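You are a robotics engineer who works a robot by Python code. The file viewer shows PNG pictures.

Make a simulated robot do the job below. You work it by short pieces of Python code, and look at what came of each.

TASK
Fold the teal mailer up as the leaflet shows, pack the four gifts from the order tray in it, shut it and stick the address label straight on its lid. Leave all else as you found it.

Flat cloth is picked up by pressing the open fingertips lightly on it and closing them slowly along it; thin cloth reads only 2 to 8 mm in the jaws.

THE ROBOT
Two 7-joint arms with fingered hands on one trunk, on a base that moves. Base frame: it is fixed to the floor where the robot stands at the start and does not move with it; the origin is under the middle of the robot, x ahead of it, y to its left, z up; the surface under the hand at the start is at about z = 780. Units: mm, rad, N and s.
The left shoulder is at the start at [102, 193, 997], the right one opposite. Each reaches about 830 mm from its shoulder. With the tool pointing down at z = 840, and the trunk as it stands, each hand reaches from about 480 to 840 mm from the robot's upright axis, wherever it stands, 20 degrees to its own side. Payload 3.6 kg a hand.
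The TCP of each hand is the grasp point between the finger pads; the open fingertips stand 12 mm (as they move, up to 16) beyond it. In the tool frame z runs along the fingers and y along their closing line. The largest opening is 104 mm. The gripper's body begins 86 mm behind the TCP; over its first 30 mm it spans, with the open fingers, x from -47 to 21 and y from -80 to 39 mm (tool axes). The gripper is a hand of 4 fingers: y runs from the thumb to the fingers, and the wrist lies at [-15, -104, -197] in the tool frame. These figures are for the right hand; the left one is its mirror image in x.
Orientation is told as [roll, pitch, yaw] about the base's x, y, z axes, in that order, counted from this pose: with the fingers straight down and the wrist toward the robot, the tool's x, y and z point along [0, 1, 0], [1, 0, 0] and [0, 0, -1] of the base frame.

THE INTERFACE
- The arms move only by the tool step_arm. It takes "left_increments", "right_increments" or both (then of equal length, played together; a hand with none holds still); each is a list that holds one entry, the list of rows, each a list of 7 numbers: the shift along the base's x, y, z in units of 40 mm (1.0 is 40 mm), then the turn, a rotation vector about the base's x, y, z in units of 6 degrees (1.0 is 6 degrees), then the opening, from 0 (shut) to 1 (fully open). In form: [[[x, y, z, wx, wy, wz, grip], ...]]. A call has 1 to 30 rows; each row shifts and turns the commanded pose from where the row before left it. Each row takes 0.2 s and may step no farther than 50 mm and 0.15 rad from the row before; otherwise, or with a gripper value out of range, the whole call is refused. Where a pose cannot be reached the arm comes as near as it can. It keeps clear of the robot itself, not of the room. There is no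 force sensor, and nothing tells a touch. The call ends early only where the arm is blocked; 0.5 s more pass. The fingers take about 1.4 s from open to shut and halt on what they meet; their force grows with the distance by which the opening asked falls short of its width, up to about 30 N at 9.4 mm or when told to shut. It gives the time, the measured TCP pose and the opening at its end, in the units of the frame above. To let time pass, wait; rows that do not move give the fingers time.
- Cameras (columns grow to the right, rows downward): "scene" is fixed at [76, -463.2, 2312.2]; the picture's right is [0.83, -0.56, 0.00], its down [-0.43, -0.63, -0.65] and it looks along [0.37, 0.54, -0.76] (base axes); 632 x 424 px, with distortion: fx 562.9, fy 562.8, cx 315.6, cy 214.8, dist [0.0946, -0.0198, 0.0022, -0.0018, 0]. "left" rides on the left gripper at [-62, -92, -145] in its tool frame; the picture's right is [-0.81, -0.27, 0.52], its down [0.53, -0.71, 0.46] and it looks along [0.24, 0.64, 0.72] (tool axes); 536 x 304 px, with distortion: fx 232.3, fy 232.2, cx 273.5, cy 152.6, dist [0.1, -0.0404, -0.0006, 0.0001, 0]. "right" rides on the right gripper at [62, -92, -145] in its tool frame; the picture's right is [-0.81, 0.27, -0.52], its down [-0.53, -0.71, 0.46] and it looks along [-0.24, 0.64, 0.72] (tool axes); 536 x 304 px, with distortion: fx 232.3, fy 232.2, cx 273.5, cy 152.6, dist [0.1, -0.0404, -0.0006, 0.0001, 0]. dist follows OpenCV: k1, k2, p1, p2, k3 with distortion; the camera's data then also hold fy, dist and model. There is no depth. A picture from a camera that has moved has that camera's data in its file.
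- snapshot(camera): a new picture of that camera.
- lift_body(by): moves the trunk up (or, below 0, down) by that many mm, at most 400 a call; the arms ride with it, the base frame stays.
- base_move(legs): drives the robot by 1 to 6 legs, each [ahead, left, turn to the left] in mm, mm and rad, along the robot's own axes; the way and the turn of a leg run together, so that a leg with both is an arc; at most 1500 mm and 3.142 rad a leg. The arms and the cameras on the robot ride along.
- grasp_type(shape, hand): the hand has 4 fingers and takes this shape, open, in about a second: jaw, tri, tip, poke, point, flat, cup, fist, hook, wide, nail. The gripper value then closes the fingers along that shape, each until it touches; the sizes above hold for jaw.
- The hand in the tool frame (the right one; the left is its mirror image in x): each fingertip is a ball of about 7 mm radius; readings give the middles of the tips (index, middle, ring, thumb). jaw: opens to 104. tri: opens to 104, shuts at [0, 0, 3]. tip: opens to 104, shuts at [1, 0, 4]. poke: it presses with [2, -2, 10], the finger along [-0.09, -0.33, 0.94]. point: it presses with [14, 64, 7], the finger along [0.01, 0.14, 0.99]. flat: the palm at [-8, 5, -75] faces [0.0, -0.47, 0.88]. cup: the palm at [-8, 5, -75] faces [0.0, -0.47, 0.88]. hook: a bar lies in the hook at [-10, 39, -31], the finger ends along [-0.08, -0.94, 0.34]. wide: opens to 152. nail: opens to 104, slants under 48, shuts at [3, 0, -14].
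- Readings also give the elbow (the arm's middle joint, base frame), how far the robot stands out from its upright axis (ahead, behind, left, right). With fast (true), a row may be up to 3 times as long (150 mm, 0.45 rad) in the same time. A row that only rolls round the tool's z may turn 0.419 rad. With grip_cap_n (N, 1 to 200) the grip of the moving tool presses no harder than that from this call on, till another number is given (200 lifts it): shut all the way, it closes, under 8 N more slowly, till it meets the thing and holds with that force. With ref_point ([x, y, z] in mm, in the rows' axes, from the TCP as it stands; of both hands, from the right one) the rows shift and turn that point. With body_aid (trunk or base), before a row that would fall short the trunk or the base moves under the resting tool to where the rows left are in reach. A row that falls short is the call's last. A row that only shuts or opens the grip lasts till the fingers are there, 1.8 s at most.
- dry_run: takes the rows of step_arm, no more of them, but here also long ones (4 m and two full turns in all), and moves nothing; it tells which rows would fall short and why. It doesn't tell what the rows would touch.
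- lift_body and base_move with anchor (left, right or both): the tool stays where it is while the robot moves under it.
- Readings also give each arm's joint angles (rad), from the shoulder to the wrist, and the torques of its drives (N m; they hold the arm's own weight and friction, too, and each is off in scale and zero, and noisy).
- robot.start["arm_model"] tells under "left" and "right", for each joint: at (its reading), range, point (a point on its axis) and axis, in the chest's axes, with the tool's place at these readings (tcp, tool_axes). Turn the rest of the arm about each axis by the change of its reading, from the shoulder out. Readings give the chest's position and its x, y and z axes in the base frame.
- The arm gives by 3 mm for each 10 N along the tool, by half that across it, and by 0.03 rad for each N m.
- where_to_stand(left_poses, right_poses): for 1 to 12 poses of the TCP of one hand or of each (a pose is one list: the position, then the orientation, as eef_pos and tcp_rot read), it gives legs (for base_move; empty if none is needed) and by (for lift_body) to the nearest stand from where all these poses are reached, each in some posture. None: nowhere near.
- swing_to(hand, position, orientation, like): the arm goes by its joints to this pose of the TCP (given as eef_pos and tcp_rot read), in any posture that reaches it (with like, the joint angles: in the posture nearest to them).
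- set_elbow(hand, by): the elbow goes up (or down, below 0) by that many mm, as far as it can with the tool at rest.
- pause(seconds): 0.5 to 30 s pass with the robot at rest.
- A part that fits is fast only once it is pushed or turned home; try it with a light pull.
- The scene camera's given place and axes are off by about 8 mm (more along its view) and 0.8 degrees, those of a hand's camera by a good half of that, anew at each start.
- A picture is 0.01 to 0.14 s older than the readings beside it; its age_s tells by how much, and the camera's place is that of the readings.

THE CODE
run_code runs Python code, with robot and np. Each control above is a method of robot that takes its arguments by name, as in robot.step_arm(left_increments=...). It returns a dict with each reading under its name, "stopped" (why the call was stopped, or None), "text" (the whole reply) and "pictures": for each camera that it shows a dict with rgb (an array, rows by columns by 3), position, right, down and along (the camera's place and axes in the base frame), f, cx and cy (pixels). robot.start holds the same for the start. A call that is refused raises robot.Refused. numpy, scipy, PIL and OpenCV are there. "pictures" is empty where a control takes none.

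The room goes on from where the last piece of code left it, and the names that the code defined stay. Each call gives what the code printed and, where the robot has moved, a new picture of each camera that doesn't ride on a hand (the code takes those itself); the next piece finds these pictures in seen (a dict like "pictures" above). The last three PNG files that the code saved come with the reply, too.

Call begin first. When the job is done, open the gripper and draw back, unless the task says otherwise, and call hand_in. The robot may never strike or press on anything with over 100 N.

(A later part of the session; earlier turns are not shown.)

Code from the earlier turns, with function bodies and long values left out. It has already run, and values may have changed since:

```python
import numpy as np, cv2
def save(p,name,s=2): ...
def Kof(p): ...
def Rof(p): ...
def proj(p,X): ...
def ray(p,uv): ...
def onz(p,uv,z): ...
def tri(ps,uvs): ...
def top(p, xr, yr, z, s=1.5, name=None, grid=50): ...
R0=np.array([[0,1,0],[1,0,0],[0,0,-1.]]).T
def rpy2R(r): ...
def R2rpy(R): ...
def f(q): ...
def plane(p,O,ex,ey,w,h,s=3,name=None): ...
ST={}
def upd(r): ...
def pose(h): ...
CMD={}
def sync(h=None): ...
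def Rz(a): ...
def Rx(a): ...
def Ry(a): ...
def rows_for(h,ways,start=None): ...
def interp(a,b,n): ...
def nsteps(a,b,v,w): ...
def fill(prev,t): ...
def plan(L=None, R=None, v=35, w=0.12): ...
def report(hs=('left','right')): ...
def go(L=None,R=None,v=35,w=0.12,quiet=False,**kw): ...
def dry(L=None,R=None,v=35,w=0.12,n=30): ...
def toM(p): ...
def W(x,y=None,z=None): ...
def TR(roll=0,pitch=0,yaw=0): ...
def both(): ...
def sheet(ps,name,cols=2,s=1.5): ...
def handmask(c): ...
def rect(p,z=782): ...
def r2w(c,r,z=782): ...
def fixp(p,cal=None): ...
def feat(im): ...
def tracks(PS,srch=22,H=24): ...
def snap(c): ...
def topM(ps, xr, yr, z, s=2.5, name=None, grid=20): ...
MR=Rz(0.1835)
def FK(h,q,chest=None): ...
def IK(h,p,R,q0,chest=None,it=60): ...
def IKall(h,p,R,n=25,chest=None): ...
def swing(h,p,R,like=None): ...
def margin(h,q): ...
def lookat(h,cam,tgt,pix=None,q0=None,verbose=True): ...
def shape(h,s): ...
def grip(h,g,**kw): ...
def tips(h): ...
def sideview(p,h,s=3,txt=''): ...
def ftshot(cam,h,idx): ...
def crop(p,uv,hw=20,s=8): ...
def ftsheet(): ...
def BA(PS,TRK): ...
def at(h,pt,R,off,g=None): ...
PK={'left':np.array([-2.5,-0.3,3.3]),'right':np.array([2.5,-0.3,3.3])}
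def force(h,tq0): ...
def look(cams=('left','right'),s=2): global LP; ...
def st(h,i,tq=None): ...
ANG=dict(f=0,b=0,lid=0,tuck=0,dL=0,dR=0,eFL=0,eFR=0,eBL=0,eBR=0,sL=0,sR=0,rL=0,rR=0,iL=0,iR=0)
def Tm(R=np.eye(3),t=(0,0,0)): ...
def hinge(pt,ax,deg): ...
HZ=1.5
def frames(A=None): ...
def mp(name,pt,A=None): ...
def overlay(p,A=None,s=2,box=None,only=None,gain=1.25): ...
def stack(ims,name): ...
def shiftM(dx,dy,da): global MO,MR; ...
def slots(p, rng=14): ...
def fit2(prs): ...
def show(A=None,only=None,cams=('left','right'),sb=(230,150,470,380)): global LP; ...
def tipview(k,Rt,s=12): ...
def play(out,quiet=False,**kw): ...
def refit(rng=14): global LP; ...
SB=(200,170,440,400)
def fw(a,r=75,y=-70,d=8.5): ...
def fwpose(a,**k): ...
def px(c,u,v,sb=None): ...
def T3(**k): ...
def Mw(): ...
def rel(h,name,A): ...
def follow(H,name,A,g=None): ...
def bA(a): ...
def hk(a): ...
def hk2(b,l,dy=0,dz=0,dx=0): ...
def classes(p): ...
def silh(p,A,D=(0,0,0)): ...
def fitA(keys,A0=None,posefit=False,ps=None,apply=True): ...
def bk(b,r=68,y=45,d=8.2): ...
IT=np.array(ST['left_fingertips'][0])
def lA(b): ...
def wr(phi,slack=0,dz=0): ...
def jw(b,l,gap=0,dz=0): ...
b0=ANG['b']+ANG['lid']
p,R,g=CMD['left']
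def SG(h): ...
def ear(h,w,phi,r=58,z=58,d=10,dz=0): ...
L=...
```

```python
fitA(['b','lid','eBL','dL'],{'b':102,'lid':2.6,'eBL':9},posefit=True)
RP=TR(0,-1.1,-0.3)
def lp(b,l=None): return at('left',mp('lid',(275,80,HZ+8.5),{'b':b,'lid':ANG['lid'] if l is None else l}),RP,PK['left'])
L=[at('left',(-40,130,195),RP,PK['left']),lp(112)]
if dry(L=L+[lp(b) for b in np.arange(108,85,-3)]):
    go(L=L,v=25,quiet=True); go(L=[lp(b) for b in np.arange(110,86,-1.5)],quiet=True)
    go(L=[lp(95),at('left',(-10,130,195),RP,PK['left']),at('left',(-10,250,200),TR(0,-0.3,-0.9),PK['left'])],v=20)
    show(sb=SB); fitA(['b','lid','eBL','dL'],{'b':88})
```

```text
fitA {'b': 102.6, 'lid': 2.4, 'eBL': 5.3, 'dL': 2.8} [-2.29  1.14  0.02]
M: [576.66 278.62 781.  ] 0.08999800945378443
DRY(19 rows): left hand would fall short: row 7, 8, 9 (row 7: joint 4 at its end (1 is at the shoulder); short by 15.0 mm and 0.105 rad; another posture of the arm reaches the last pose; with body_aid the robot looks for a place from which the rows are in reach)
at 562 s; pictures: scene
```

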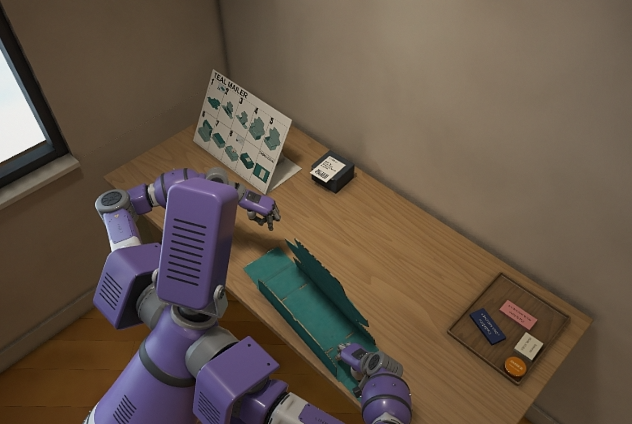

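```python
RP=TR(0,-1.0,-0.85)
def lp(b,l=None): return at('left',mp('lid',(288,88,HZ+8.5),{'b':b,'lid':ANG['lid'] if l is None else l}),RP,PK['left'])
L=[at('left',(-10,150,205),RP,PK['left']),lp(109)]
if dry(L=L+[lp(b) for b in np.arange(108,85,-3)]):
    go(L=L,v=25,quiet=True); go(L=[lp(b) for b in np.arange(108,85,-1.5)],quiet=True)
    go(L=[lp(95),at('left',(10,150,205),RP,PK['left']),at('left',(0,250,200),TR(0,-0.3,-0.9),PK['left'])],v=20)
    show({'b':88},sb=SB); fitA(['b','lid','eBL','dL'],{'b':88})
```

```text
DRY(16 rows): every row is in reach
left pos [  0.8 252.5 204.2] err [-0.7  0.4  1. ] rot 0.004 w 0.1
fitA {'b': 89.2, 'lid': -0.5, 'eBL': 3.5, 'dL': -1.0} []
at 577 s; pictures: scene, hands.png, sc.png
```

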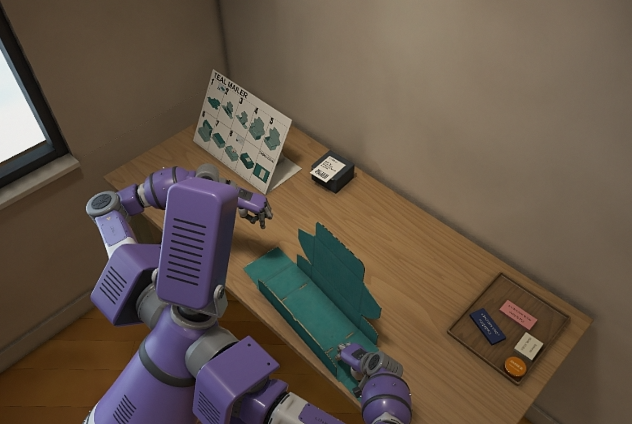

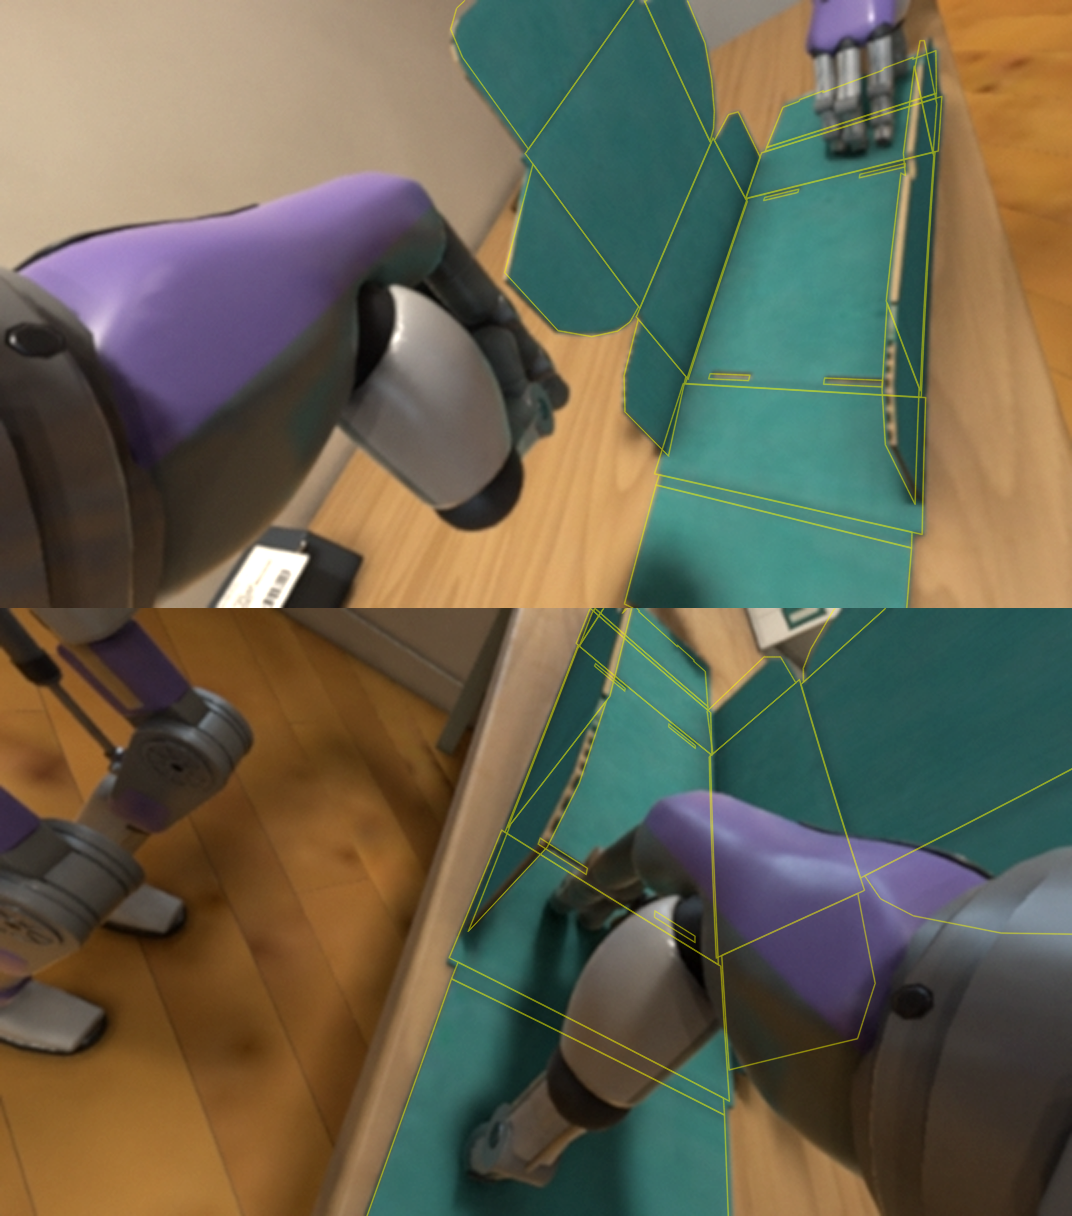

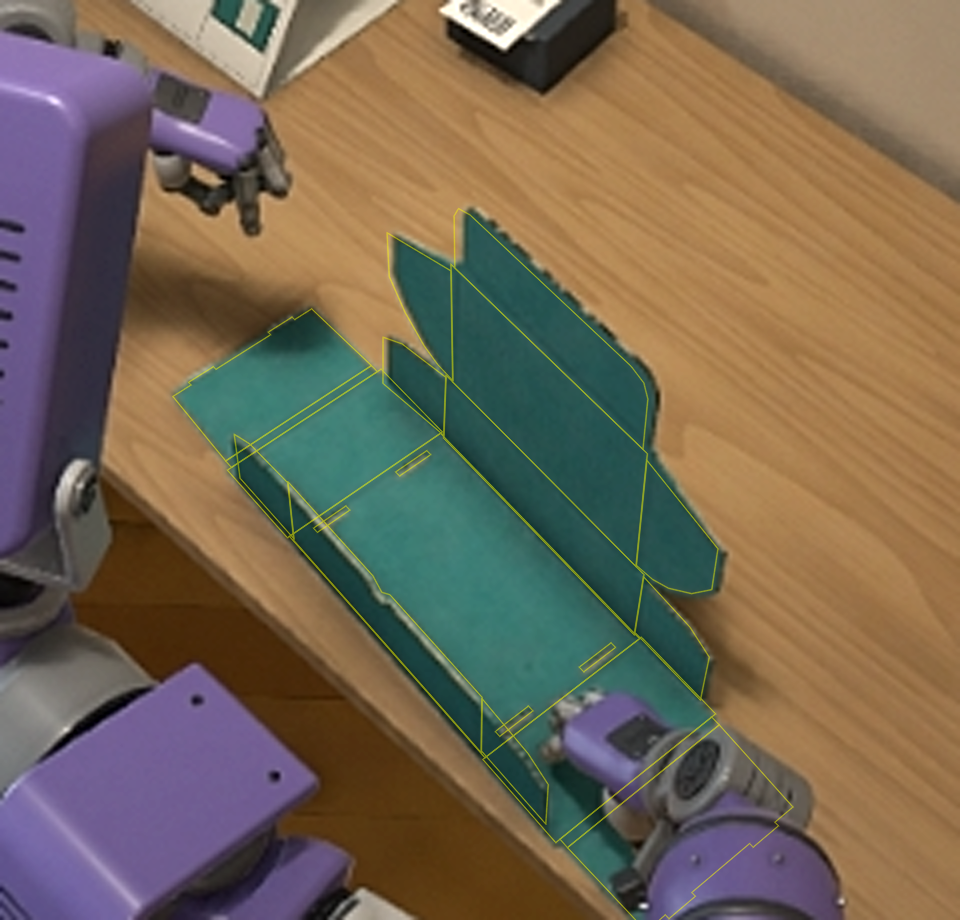

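```python
def ear(h,w,phi,r=63,z=17,d=10,dz=0):
    s=SG(h); t=np.radians(phi); k=1 if w=='B' else -1
    pt=np.array([k*(76-r*np.sin(t)+d*np.cos(t)), s*(115+r*np.cos(t)+d*np.sin(t)), z+dz])
    R=TR(0,-0.8,-s*np.interp(phi,[0,40,90,120],[1.4,1.45,1.4,1.15])) if w=='B' else TR(0,-0.8,-s*np.interp(phi,[0,90,120],[0.6,1.4,1.6]))
    return at(h,pt,R,PK[h])
RB=TR(0,-0.8,-1.4)
L=[at('left',(70,240,100),RB,PK['left']),at('left',(92,215,18),RB,PK['left']),ear('left','B',-5)]
if dry(L=L+[ear('left','B',p) for p in np.arange(0,118,6)]):
    go(L=L[:2],v=25,quiet=True); go(L=L[2],v=10,quiet=True)
    go(L=[ear('left','B',p) for p in np.arange(0,41,4)]); print(tips('left')[0])
    show({'eBL':38},sb=SB)
```

```text
DRY(30 rows): every row is in reach
left pos [ 45.8 173.9  20.1] err [0.4 1.7 0.6] rot 0.006 w 0.1
[ 44.61 170.91  18.1 ]
at 589 s; pictures: scene, hands.png, sc.png
```

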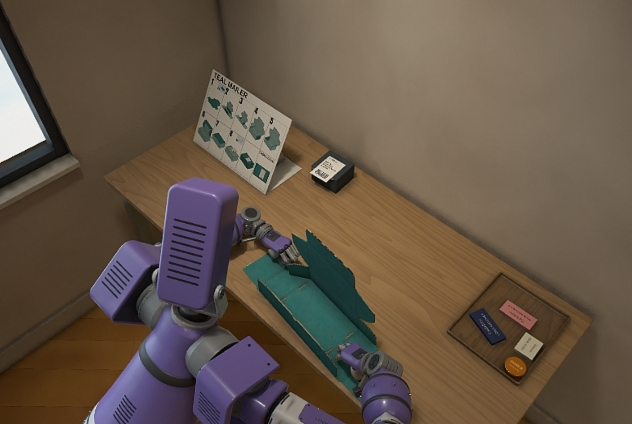

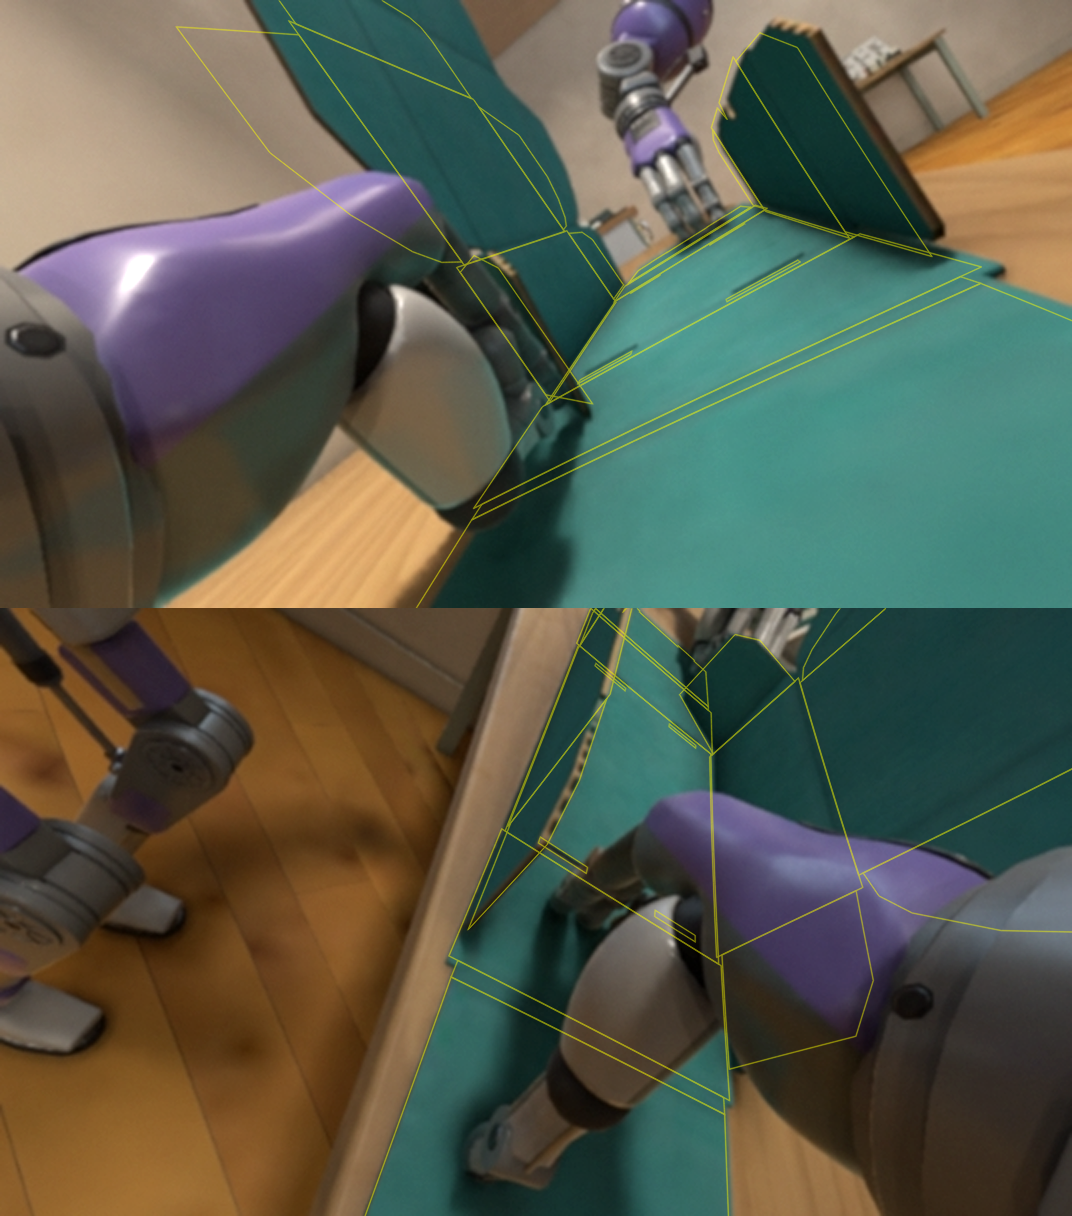

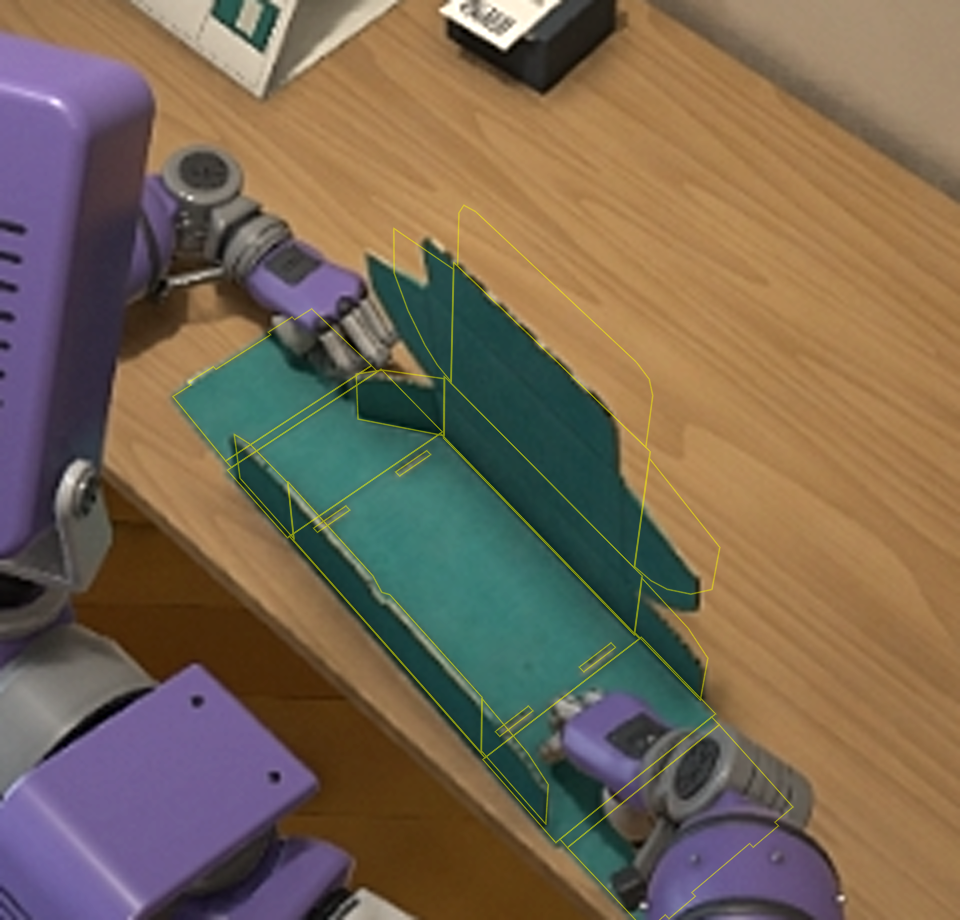

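```python
go(L=[ear('left','B',p) for p in np.arange(44,89,4)]); print(tips('left')[0])
show({'eBL':86},sb=SB)
```

```text
left pos [ 15.  131.5  20.3] err [-0.5  1.7  0.8] rot 0.005 w 0.1
[ 12.33 131.17  17.67]
at 597 s; pictures: scene, hands.png, sc.png
```

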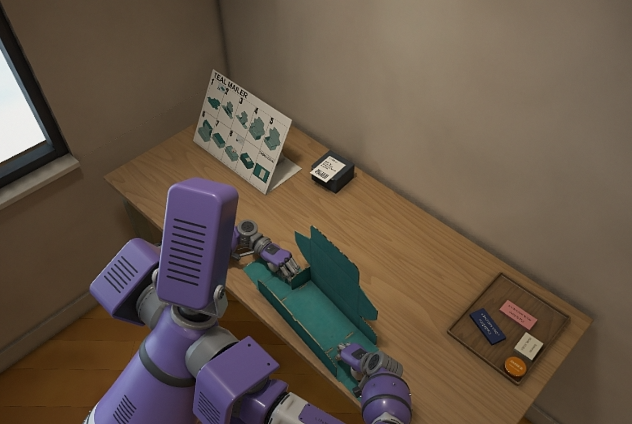

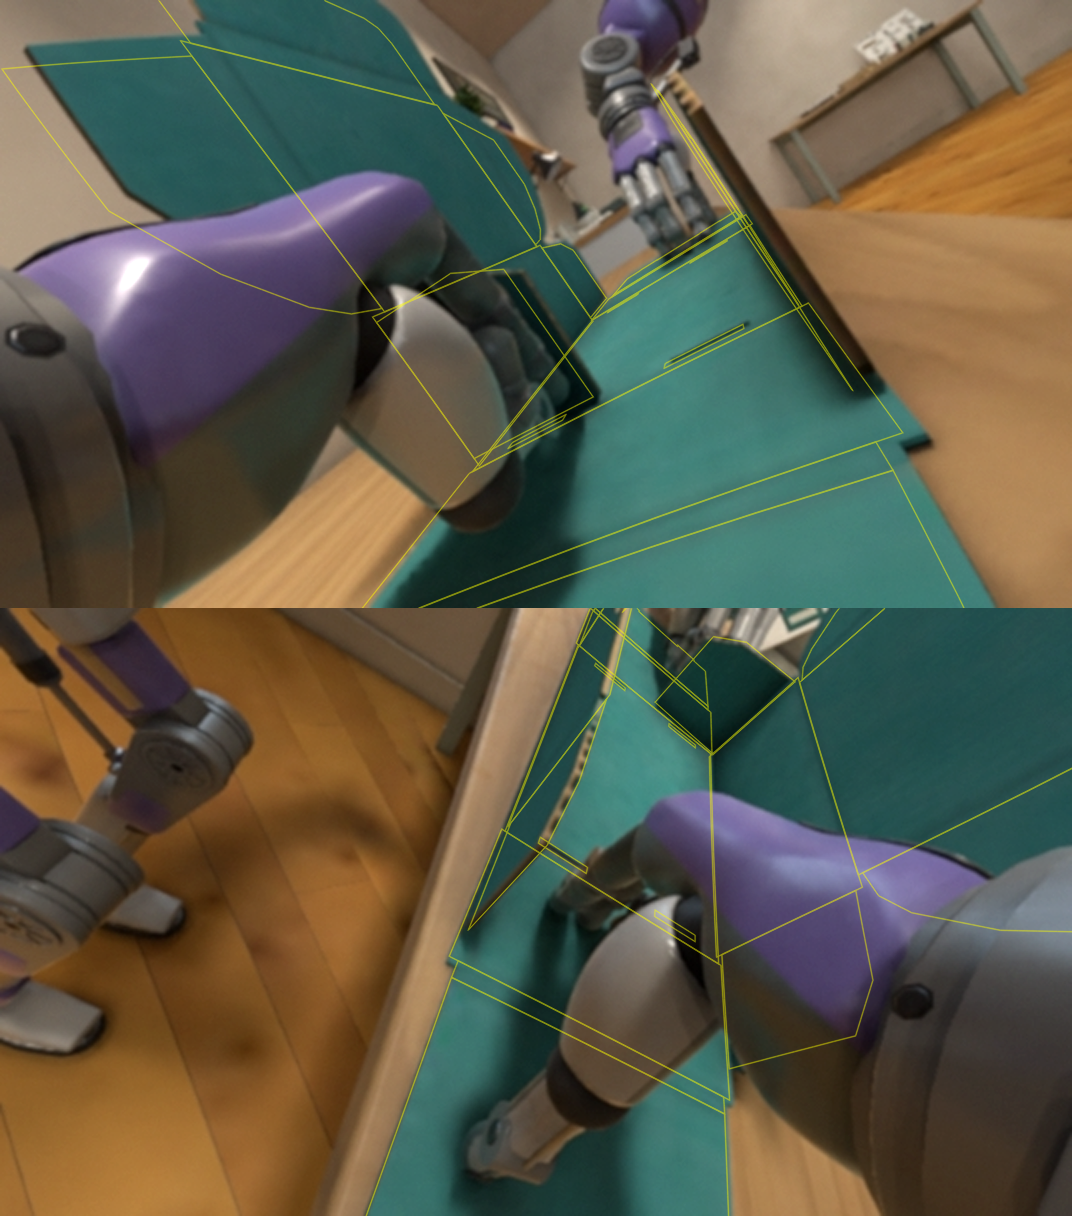

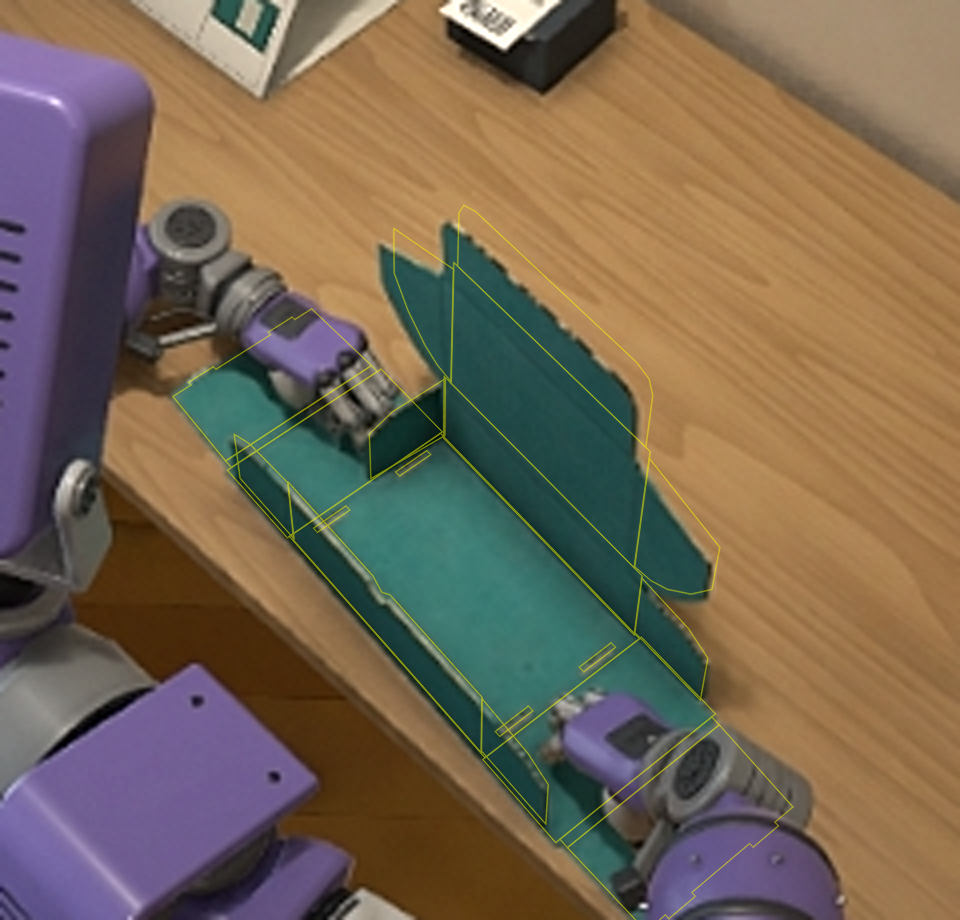

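```python
go(L=[ear('left','B',p) for p in np.arange(92,119,3.25)]); print(tips('left')[0])
a=snap('scene')
go(L=[ear('left','B',p) for p in np.arange(114,75,-5)]+[at('left',(10,190,30),RB,PK['left']),at('left',(0,240,170),TR(0,-0.3,-1.0),PK['left'])],v=20,quiet=True)
show({'eBL':88},sb=SB); fitA(['b','lid','eBL'],{'b':92,'eBL':88})
stack([overlay(a,{'eBL':118},4,SB)],'a.png')
```

```text
left pos [16.7 98.6 20. ] err [-0.5  1.4  0.5] rot 0.007 w 0.1
[15.79 95.27 19.07]
fitA {'b': 92.5, 'lid': -0.6, 'eBL': 84.1} []
at 609 s; pictures: scene, hands.png, sc.png, a.png
```

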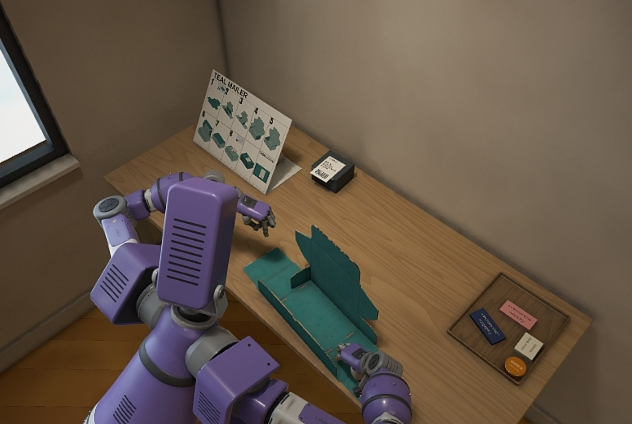

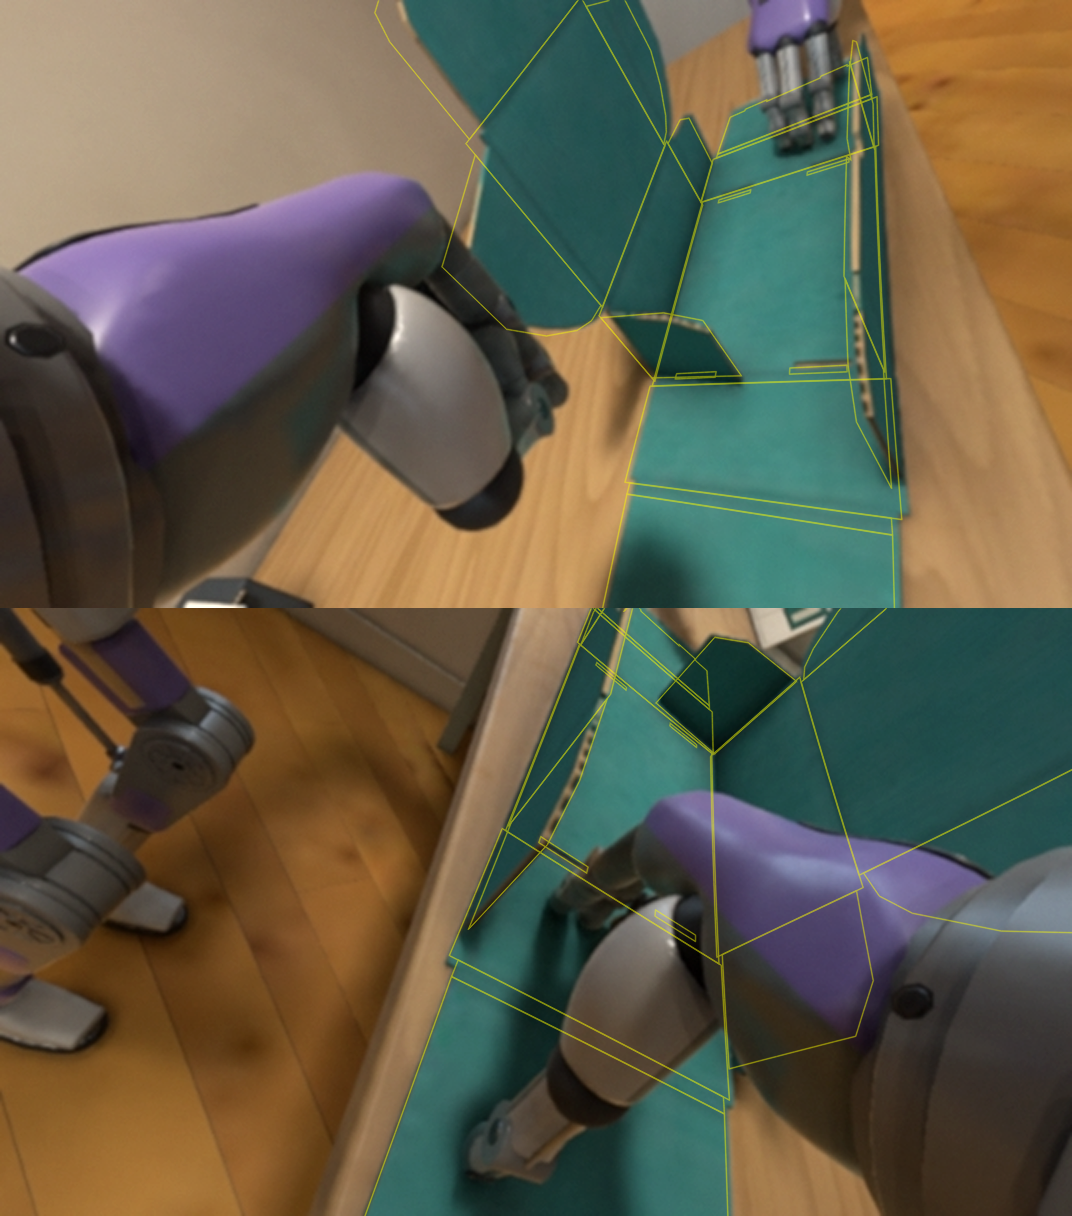

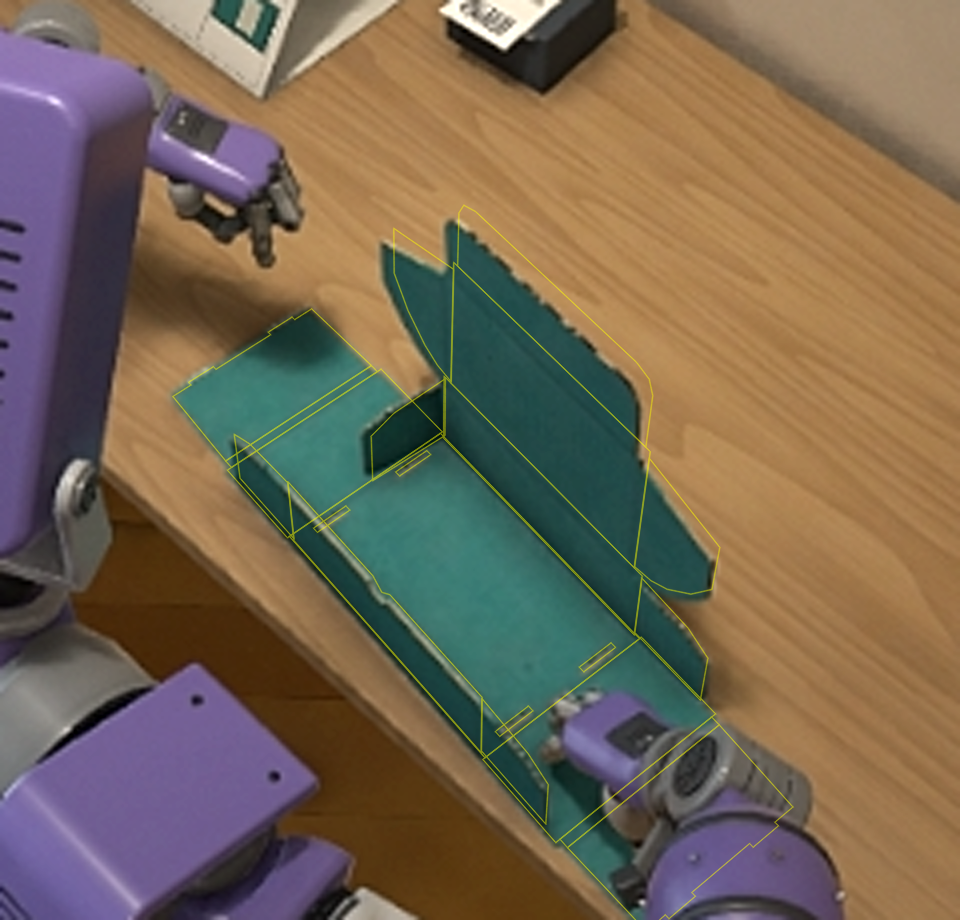

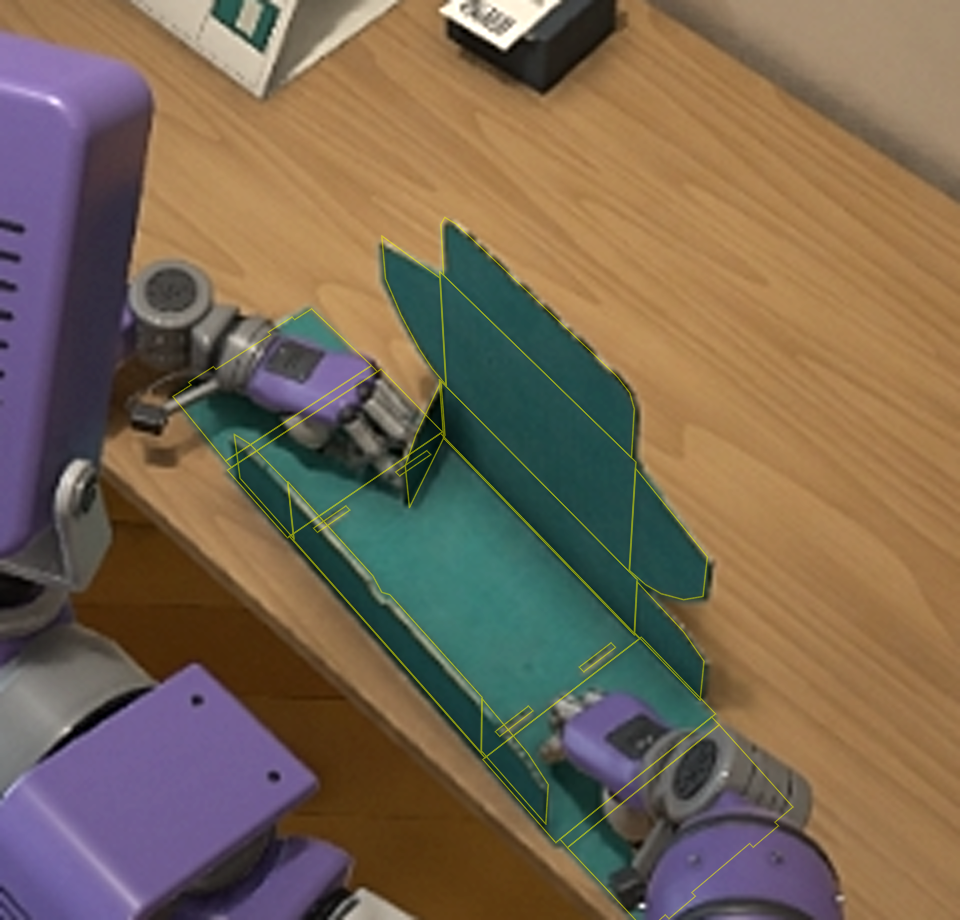

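```python
def ear(h,w,phi,r=63,z=17,d=10,dz=0):
    s=SG(h); t=np.radians(phi); k=1 if w=='B' else -1
    pt=np.array([k*(76-r*np.sin(t)+d*np.cos(t)), s*(115+r*np.cos(t)+d*np.sin(t)), z+dz])
    R=TR(0,-0.8,-s*np.interp(phi,[0,40,90,120],[1.4,1.45,1.4,1.15])) if w=='B' else TR(0,-0.8,-s*np.interp(phi,[0,90,120],[0.75,1.0,1.05]))
    return at(h,pt,R,PK[h])
RF=TR(0,-0.8,-0.75)
L=[at('left',(-70,250,100),RF,PK['left']),at('left',(-98,215,20),RF,PK['left']),ear('left','F',-9)]
if dry(L=L+[ear('left','F',p) for p in np.arange(0,118,6)]):
    go(L=L[:2],v=25,quiet=True); go(L=L[2],v=10,quiet=True)
    go(L=[ear('left','F',p) for p in np.arange(-4,61,4)]); print(tips('left')[0])
    show({'eFL':58},sb=SB)
```

```text
DRY(30 rows): every row is in reach
left pos [-25.  159.5  20.1] err [0.7 1.1 0.6] rot 0.008 w 0.1
[-23.39 154.5   19.16]
at 623 s; pictures: scene, hands.png, sc.png
```

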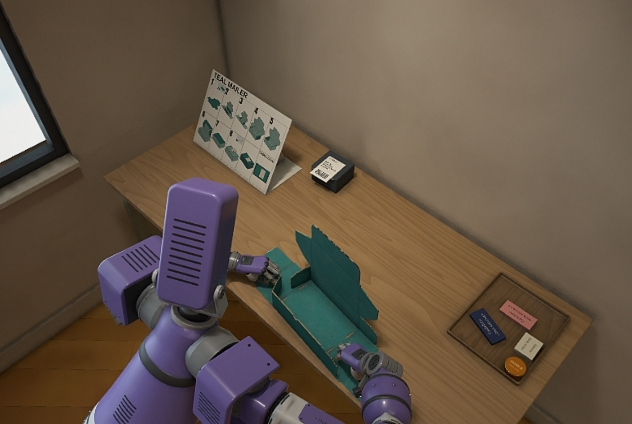

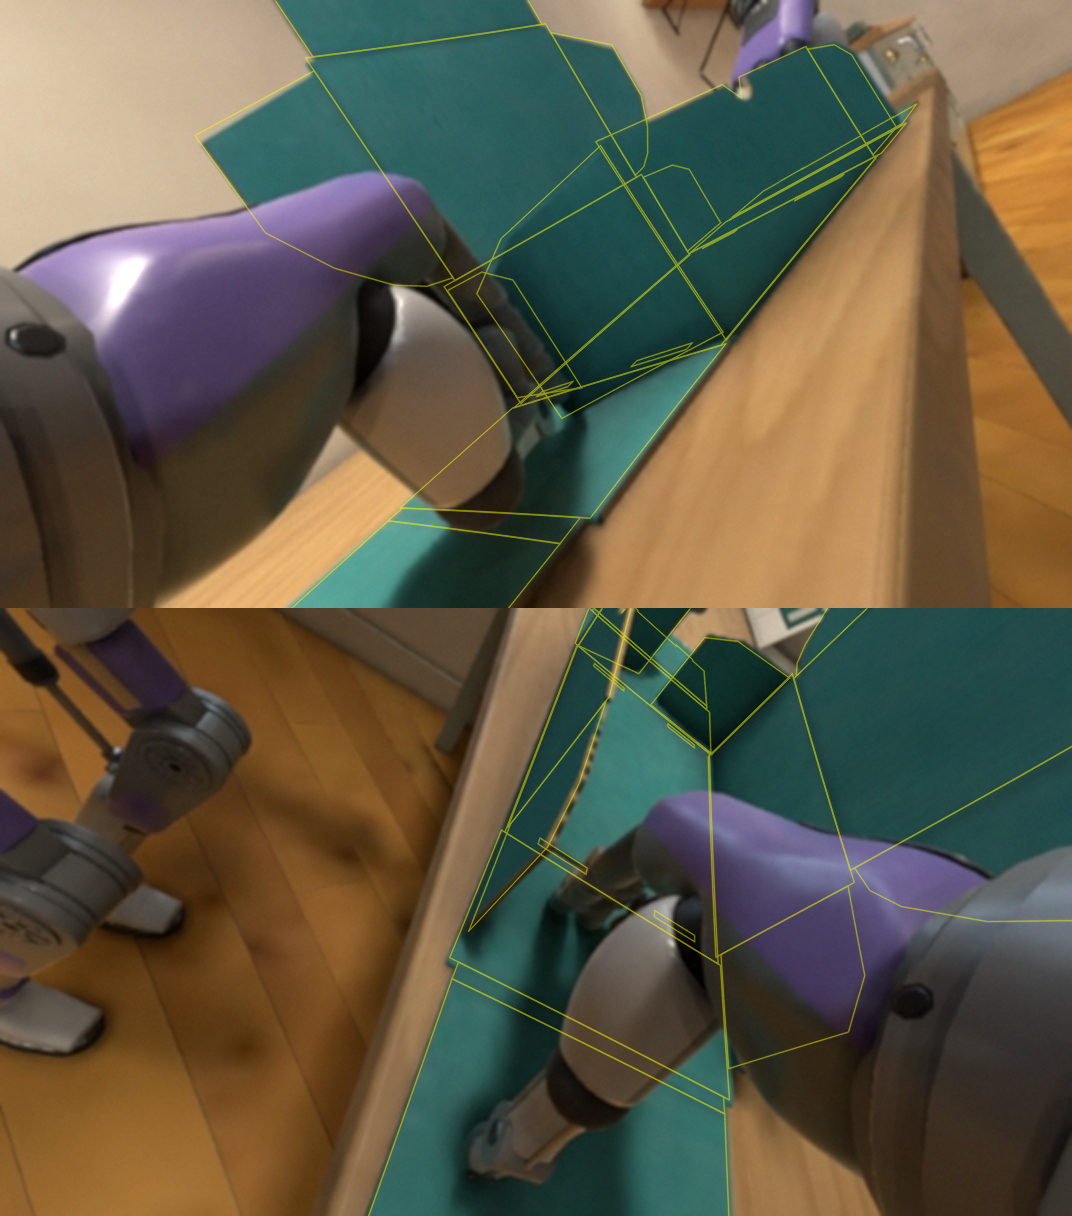

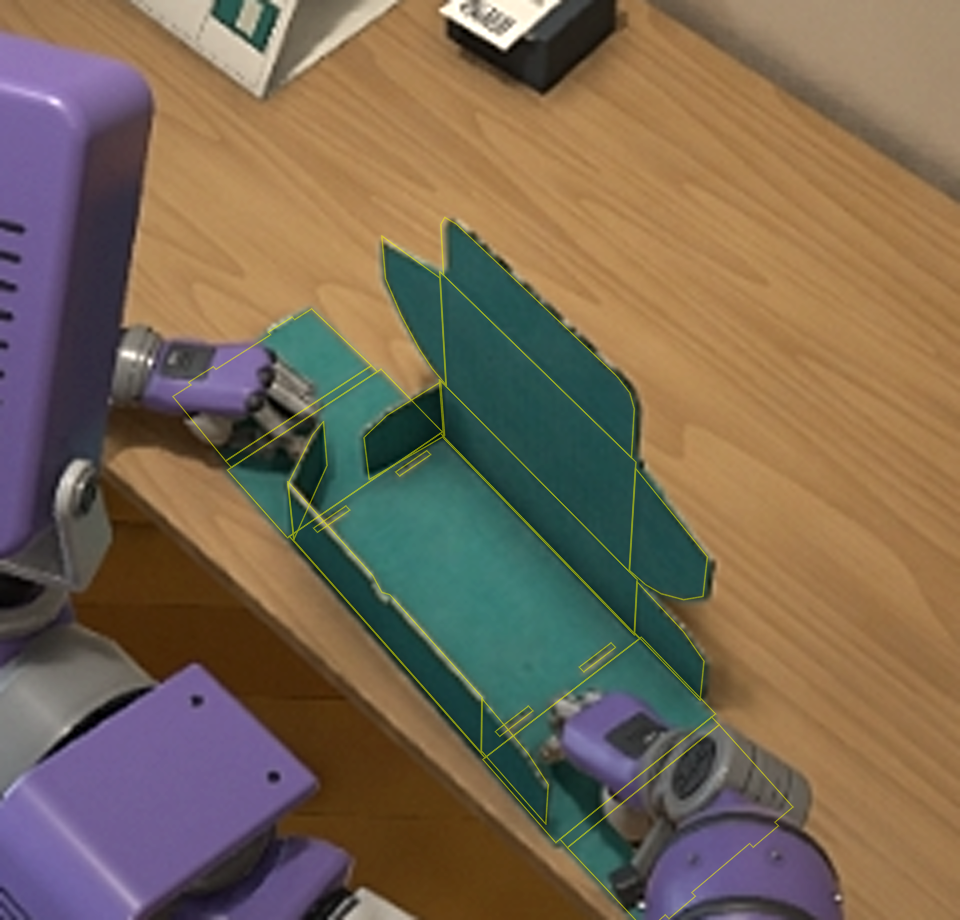

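```python
go(L=[ear('left','F',p) for p in np.r_[np.arange(64,117,4),119]]); print(tips('left')[0])
upd(robot.pause(seconds=1))
go(L=[ear('left','F',p) for p in np.arange(114,75,-5)]+[at('left',(-25,190,30),TR(0,-0.8,-1.0),PK['left']),at('left',(0,240,170),TR(0,-0.3,-1.0),PK['left'])],v=20,quiet=True)
show({'eFL':85},sb=SB)
```

```text
left pos [-14.5  98.3  19.7] err [0.5 2.  0.2] rot 0.002 w 0.1
[-20.21  99.97  15.4 ]
at 637 s; pictures: scene, hands.png, sc.png
```

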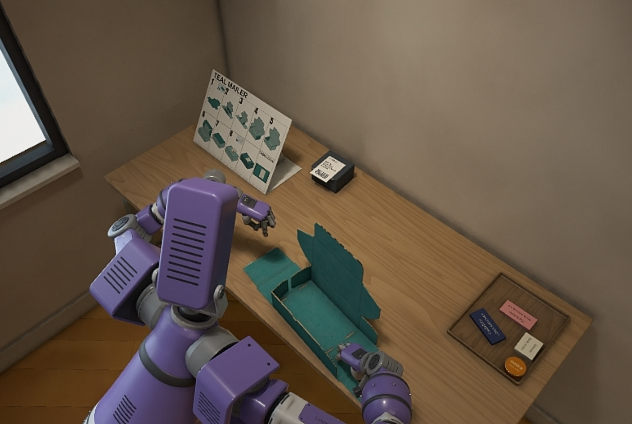

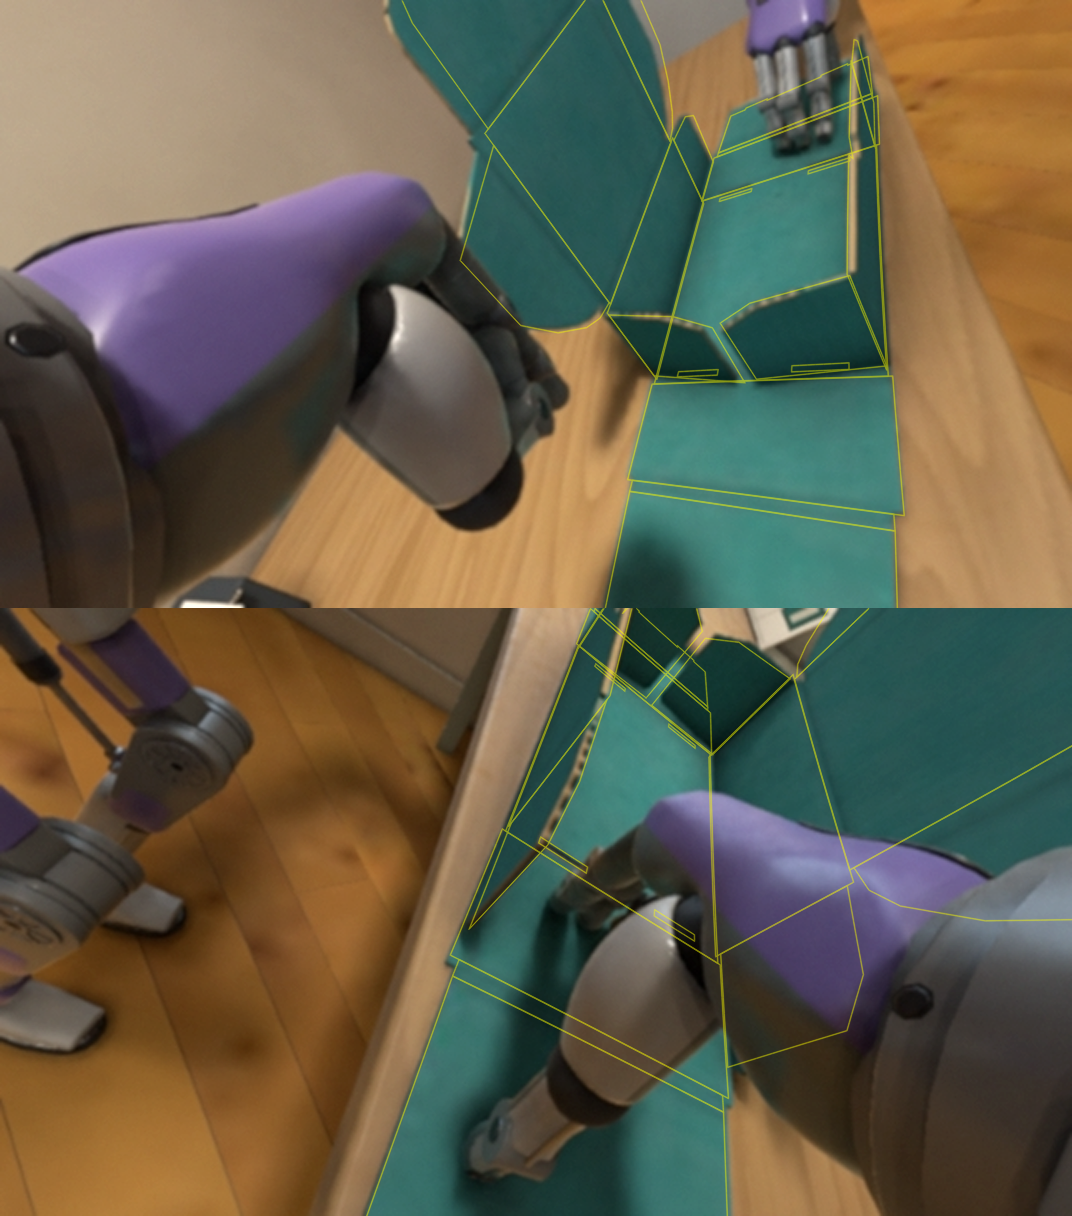

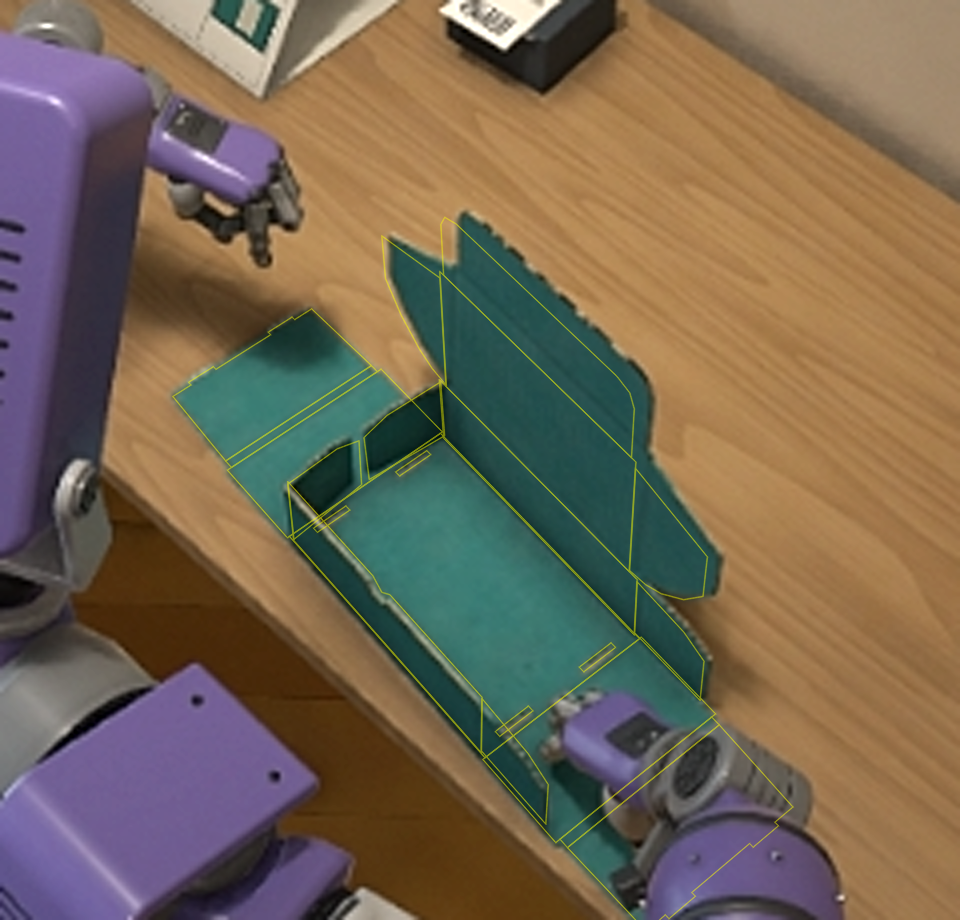

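```python
ANG.update(eFL=82,eBL=82,b=89.5)
shape('left','jaw')
L=[(W(-15,220,100),TR(0,0,-1.5),1.0),(W(-15,220,25),)]
if dry(L=L):
    go(L=L,v=25,quiet=True); go(L=(W(-15,220,6.5),),v=4); print(tips('left'))
    go(R=[(W(-35,-215,40),),(W(-10,-250,160),TR(0,-0.3,1.0))],v=20,quiet=True)
    shape('right','poke'); upd(robot.pause(seconds=0.5)); print(ST['right_fingertips'])
    refit(); show(sb=SB); fitA(['b','f','eBR','eFR'],apply=False)
```

```text
DRY(8 rows): every row is in reach
left pos [-16.7 221.5  11.2] err [-1.7  1.5  4.7] rot 0.015 w 100.9
[[-17.77 162.69   8.91]
 [ -1.62 163.92   9.14]
 [ 14.69 164.4   12.28]
 [-21.32 280.77   8.77]]
[[4.4, -10.2, -1.3], [-9.1, -3.5, -47.4], [-25.0, -8.1, -55.1], [16.2, 8.2, -37.9]]
3 slots
fit [-1.02 -3.  ] 0.0040 res [-0.9   0.66  2.1   0.   -0.24 -0.67]
M: [575.92 275.54 781.  ] 0.0939811593128633
fitA {'b': 89.7, 'f': 93.7, 'eBR': 0.3, 'eFR': -0.2} []
at 651 s; pictures: scene, hands.png, sc.png
```

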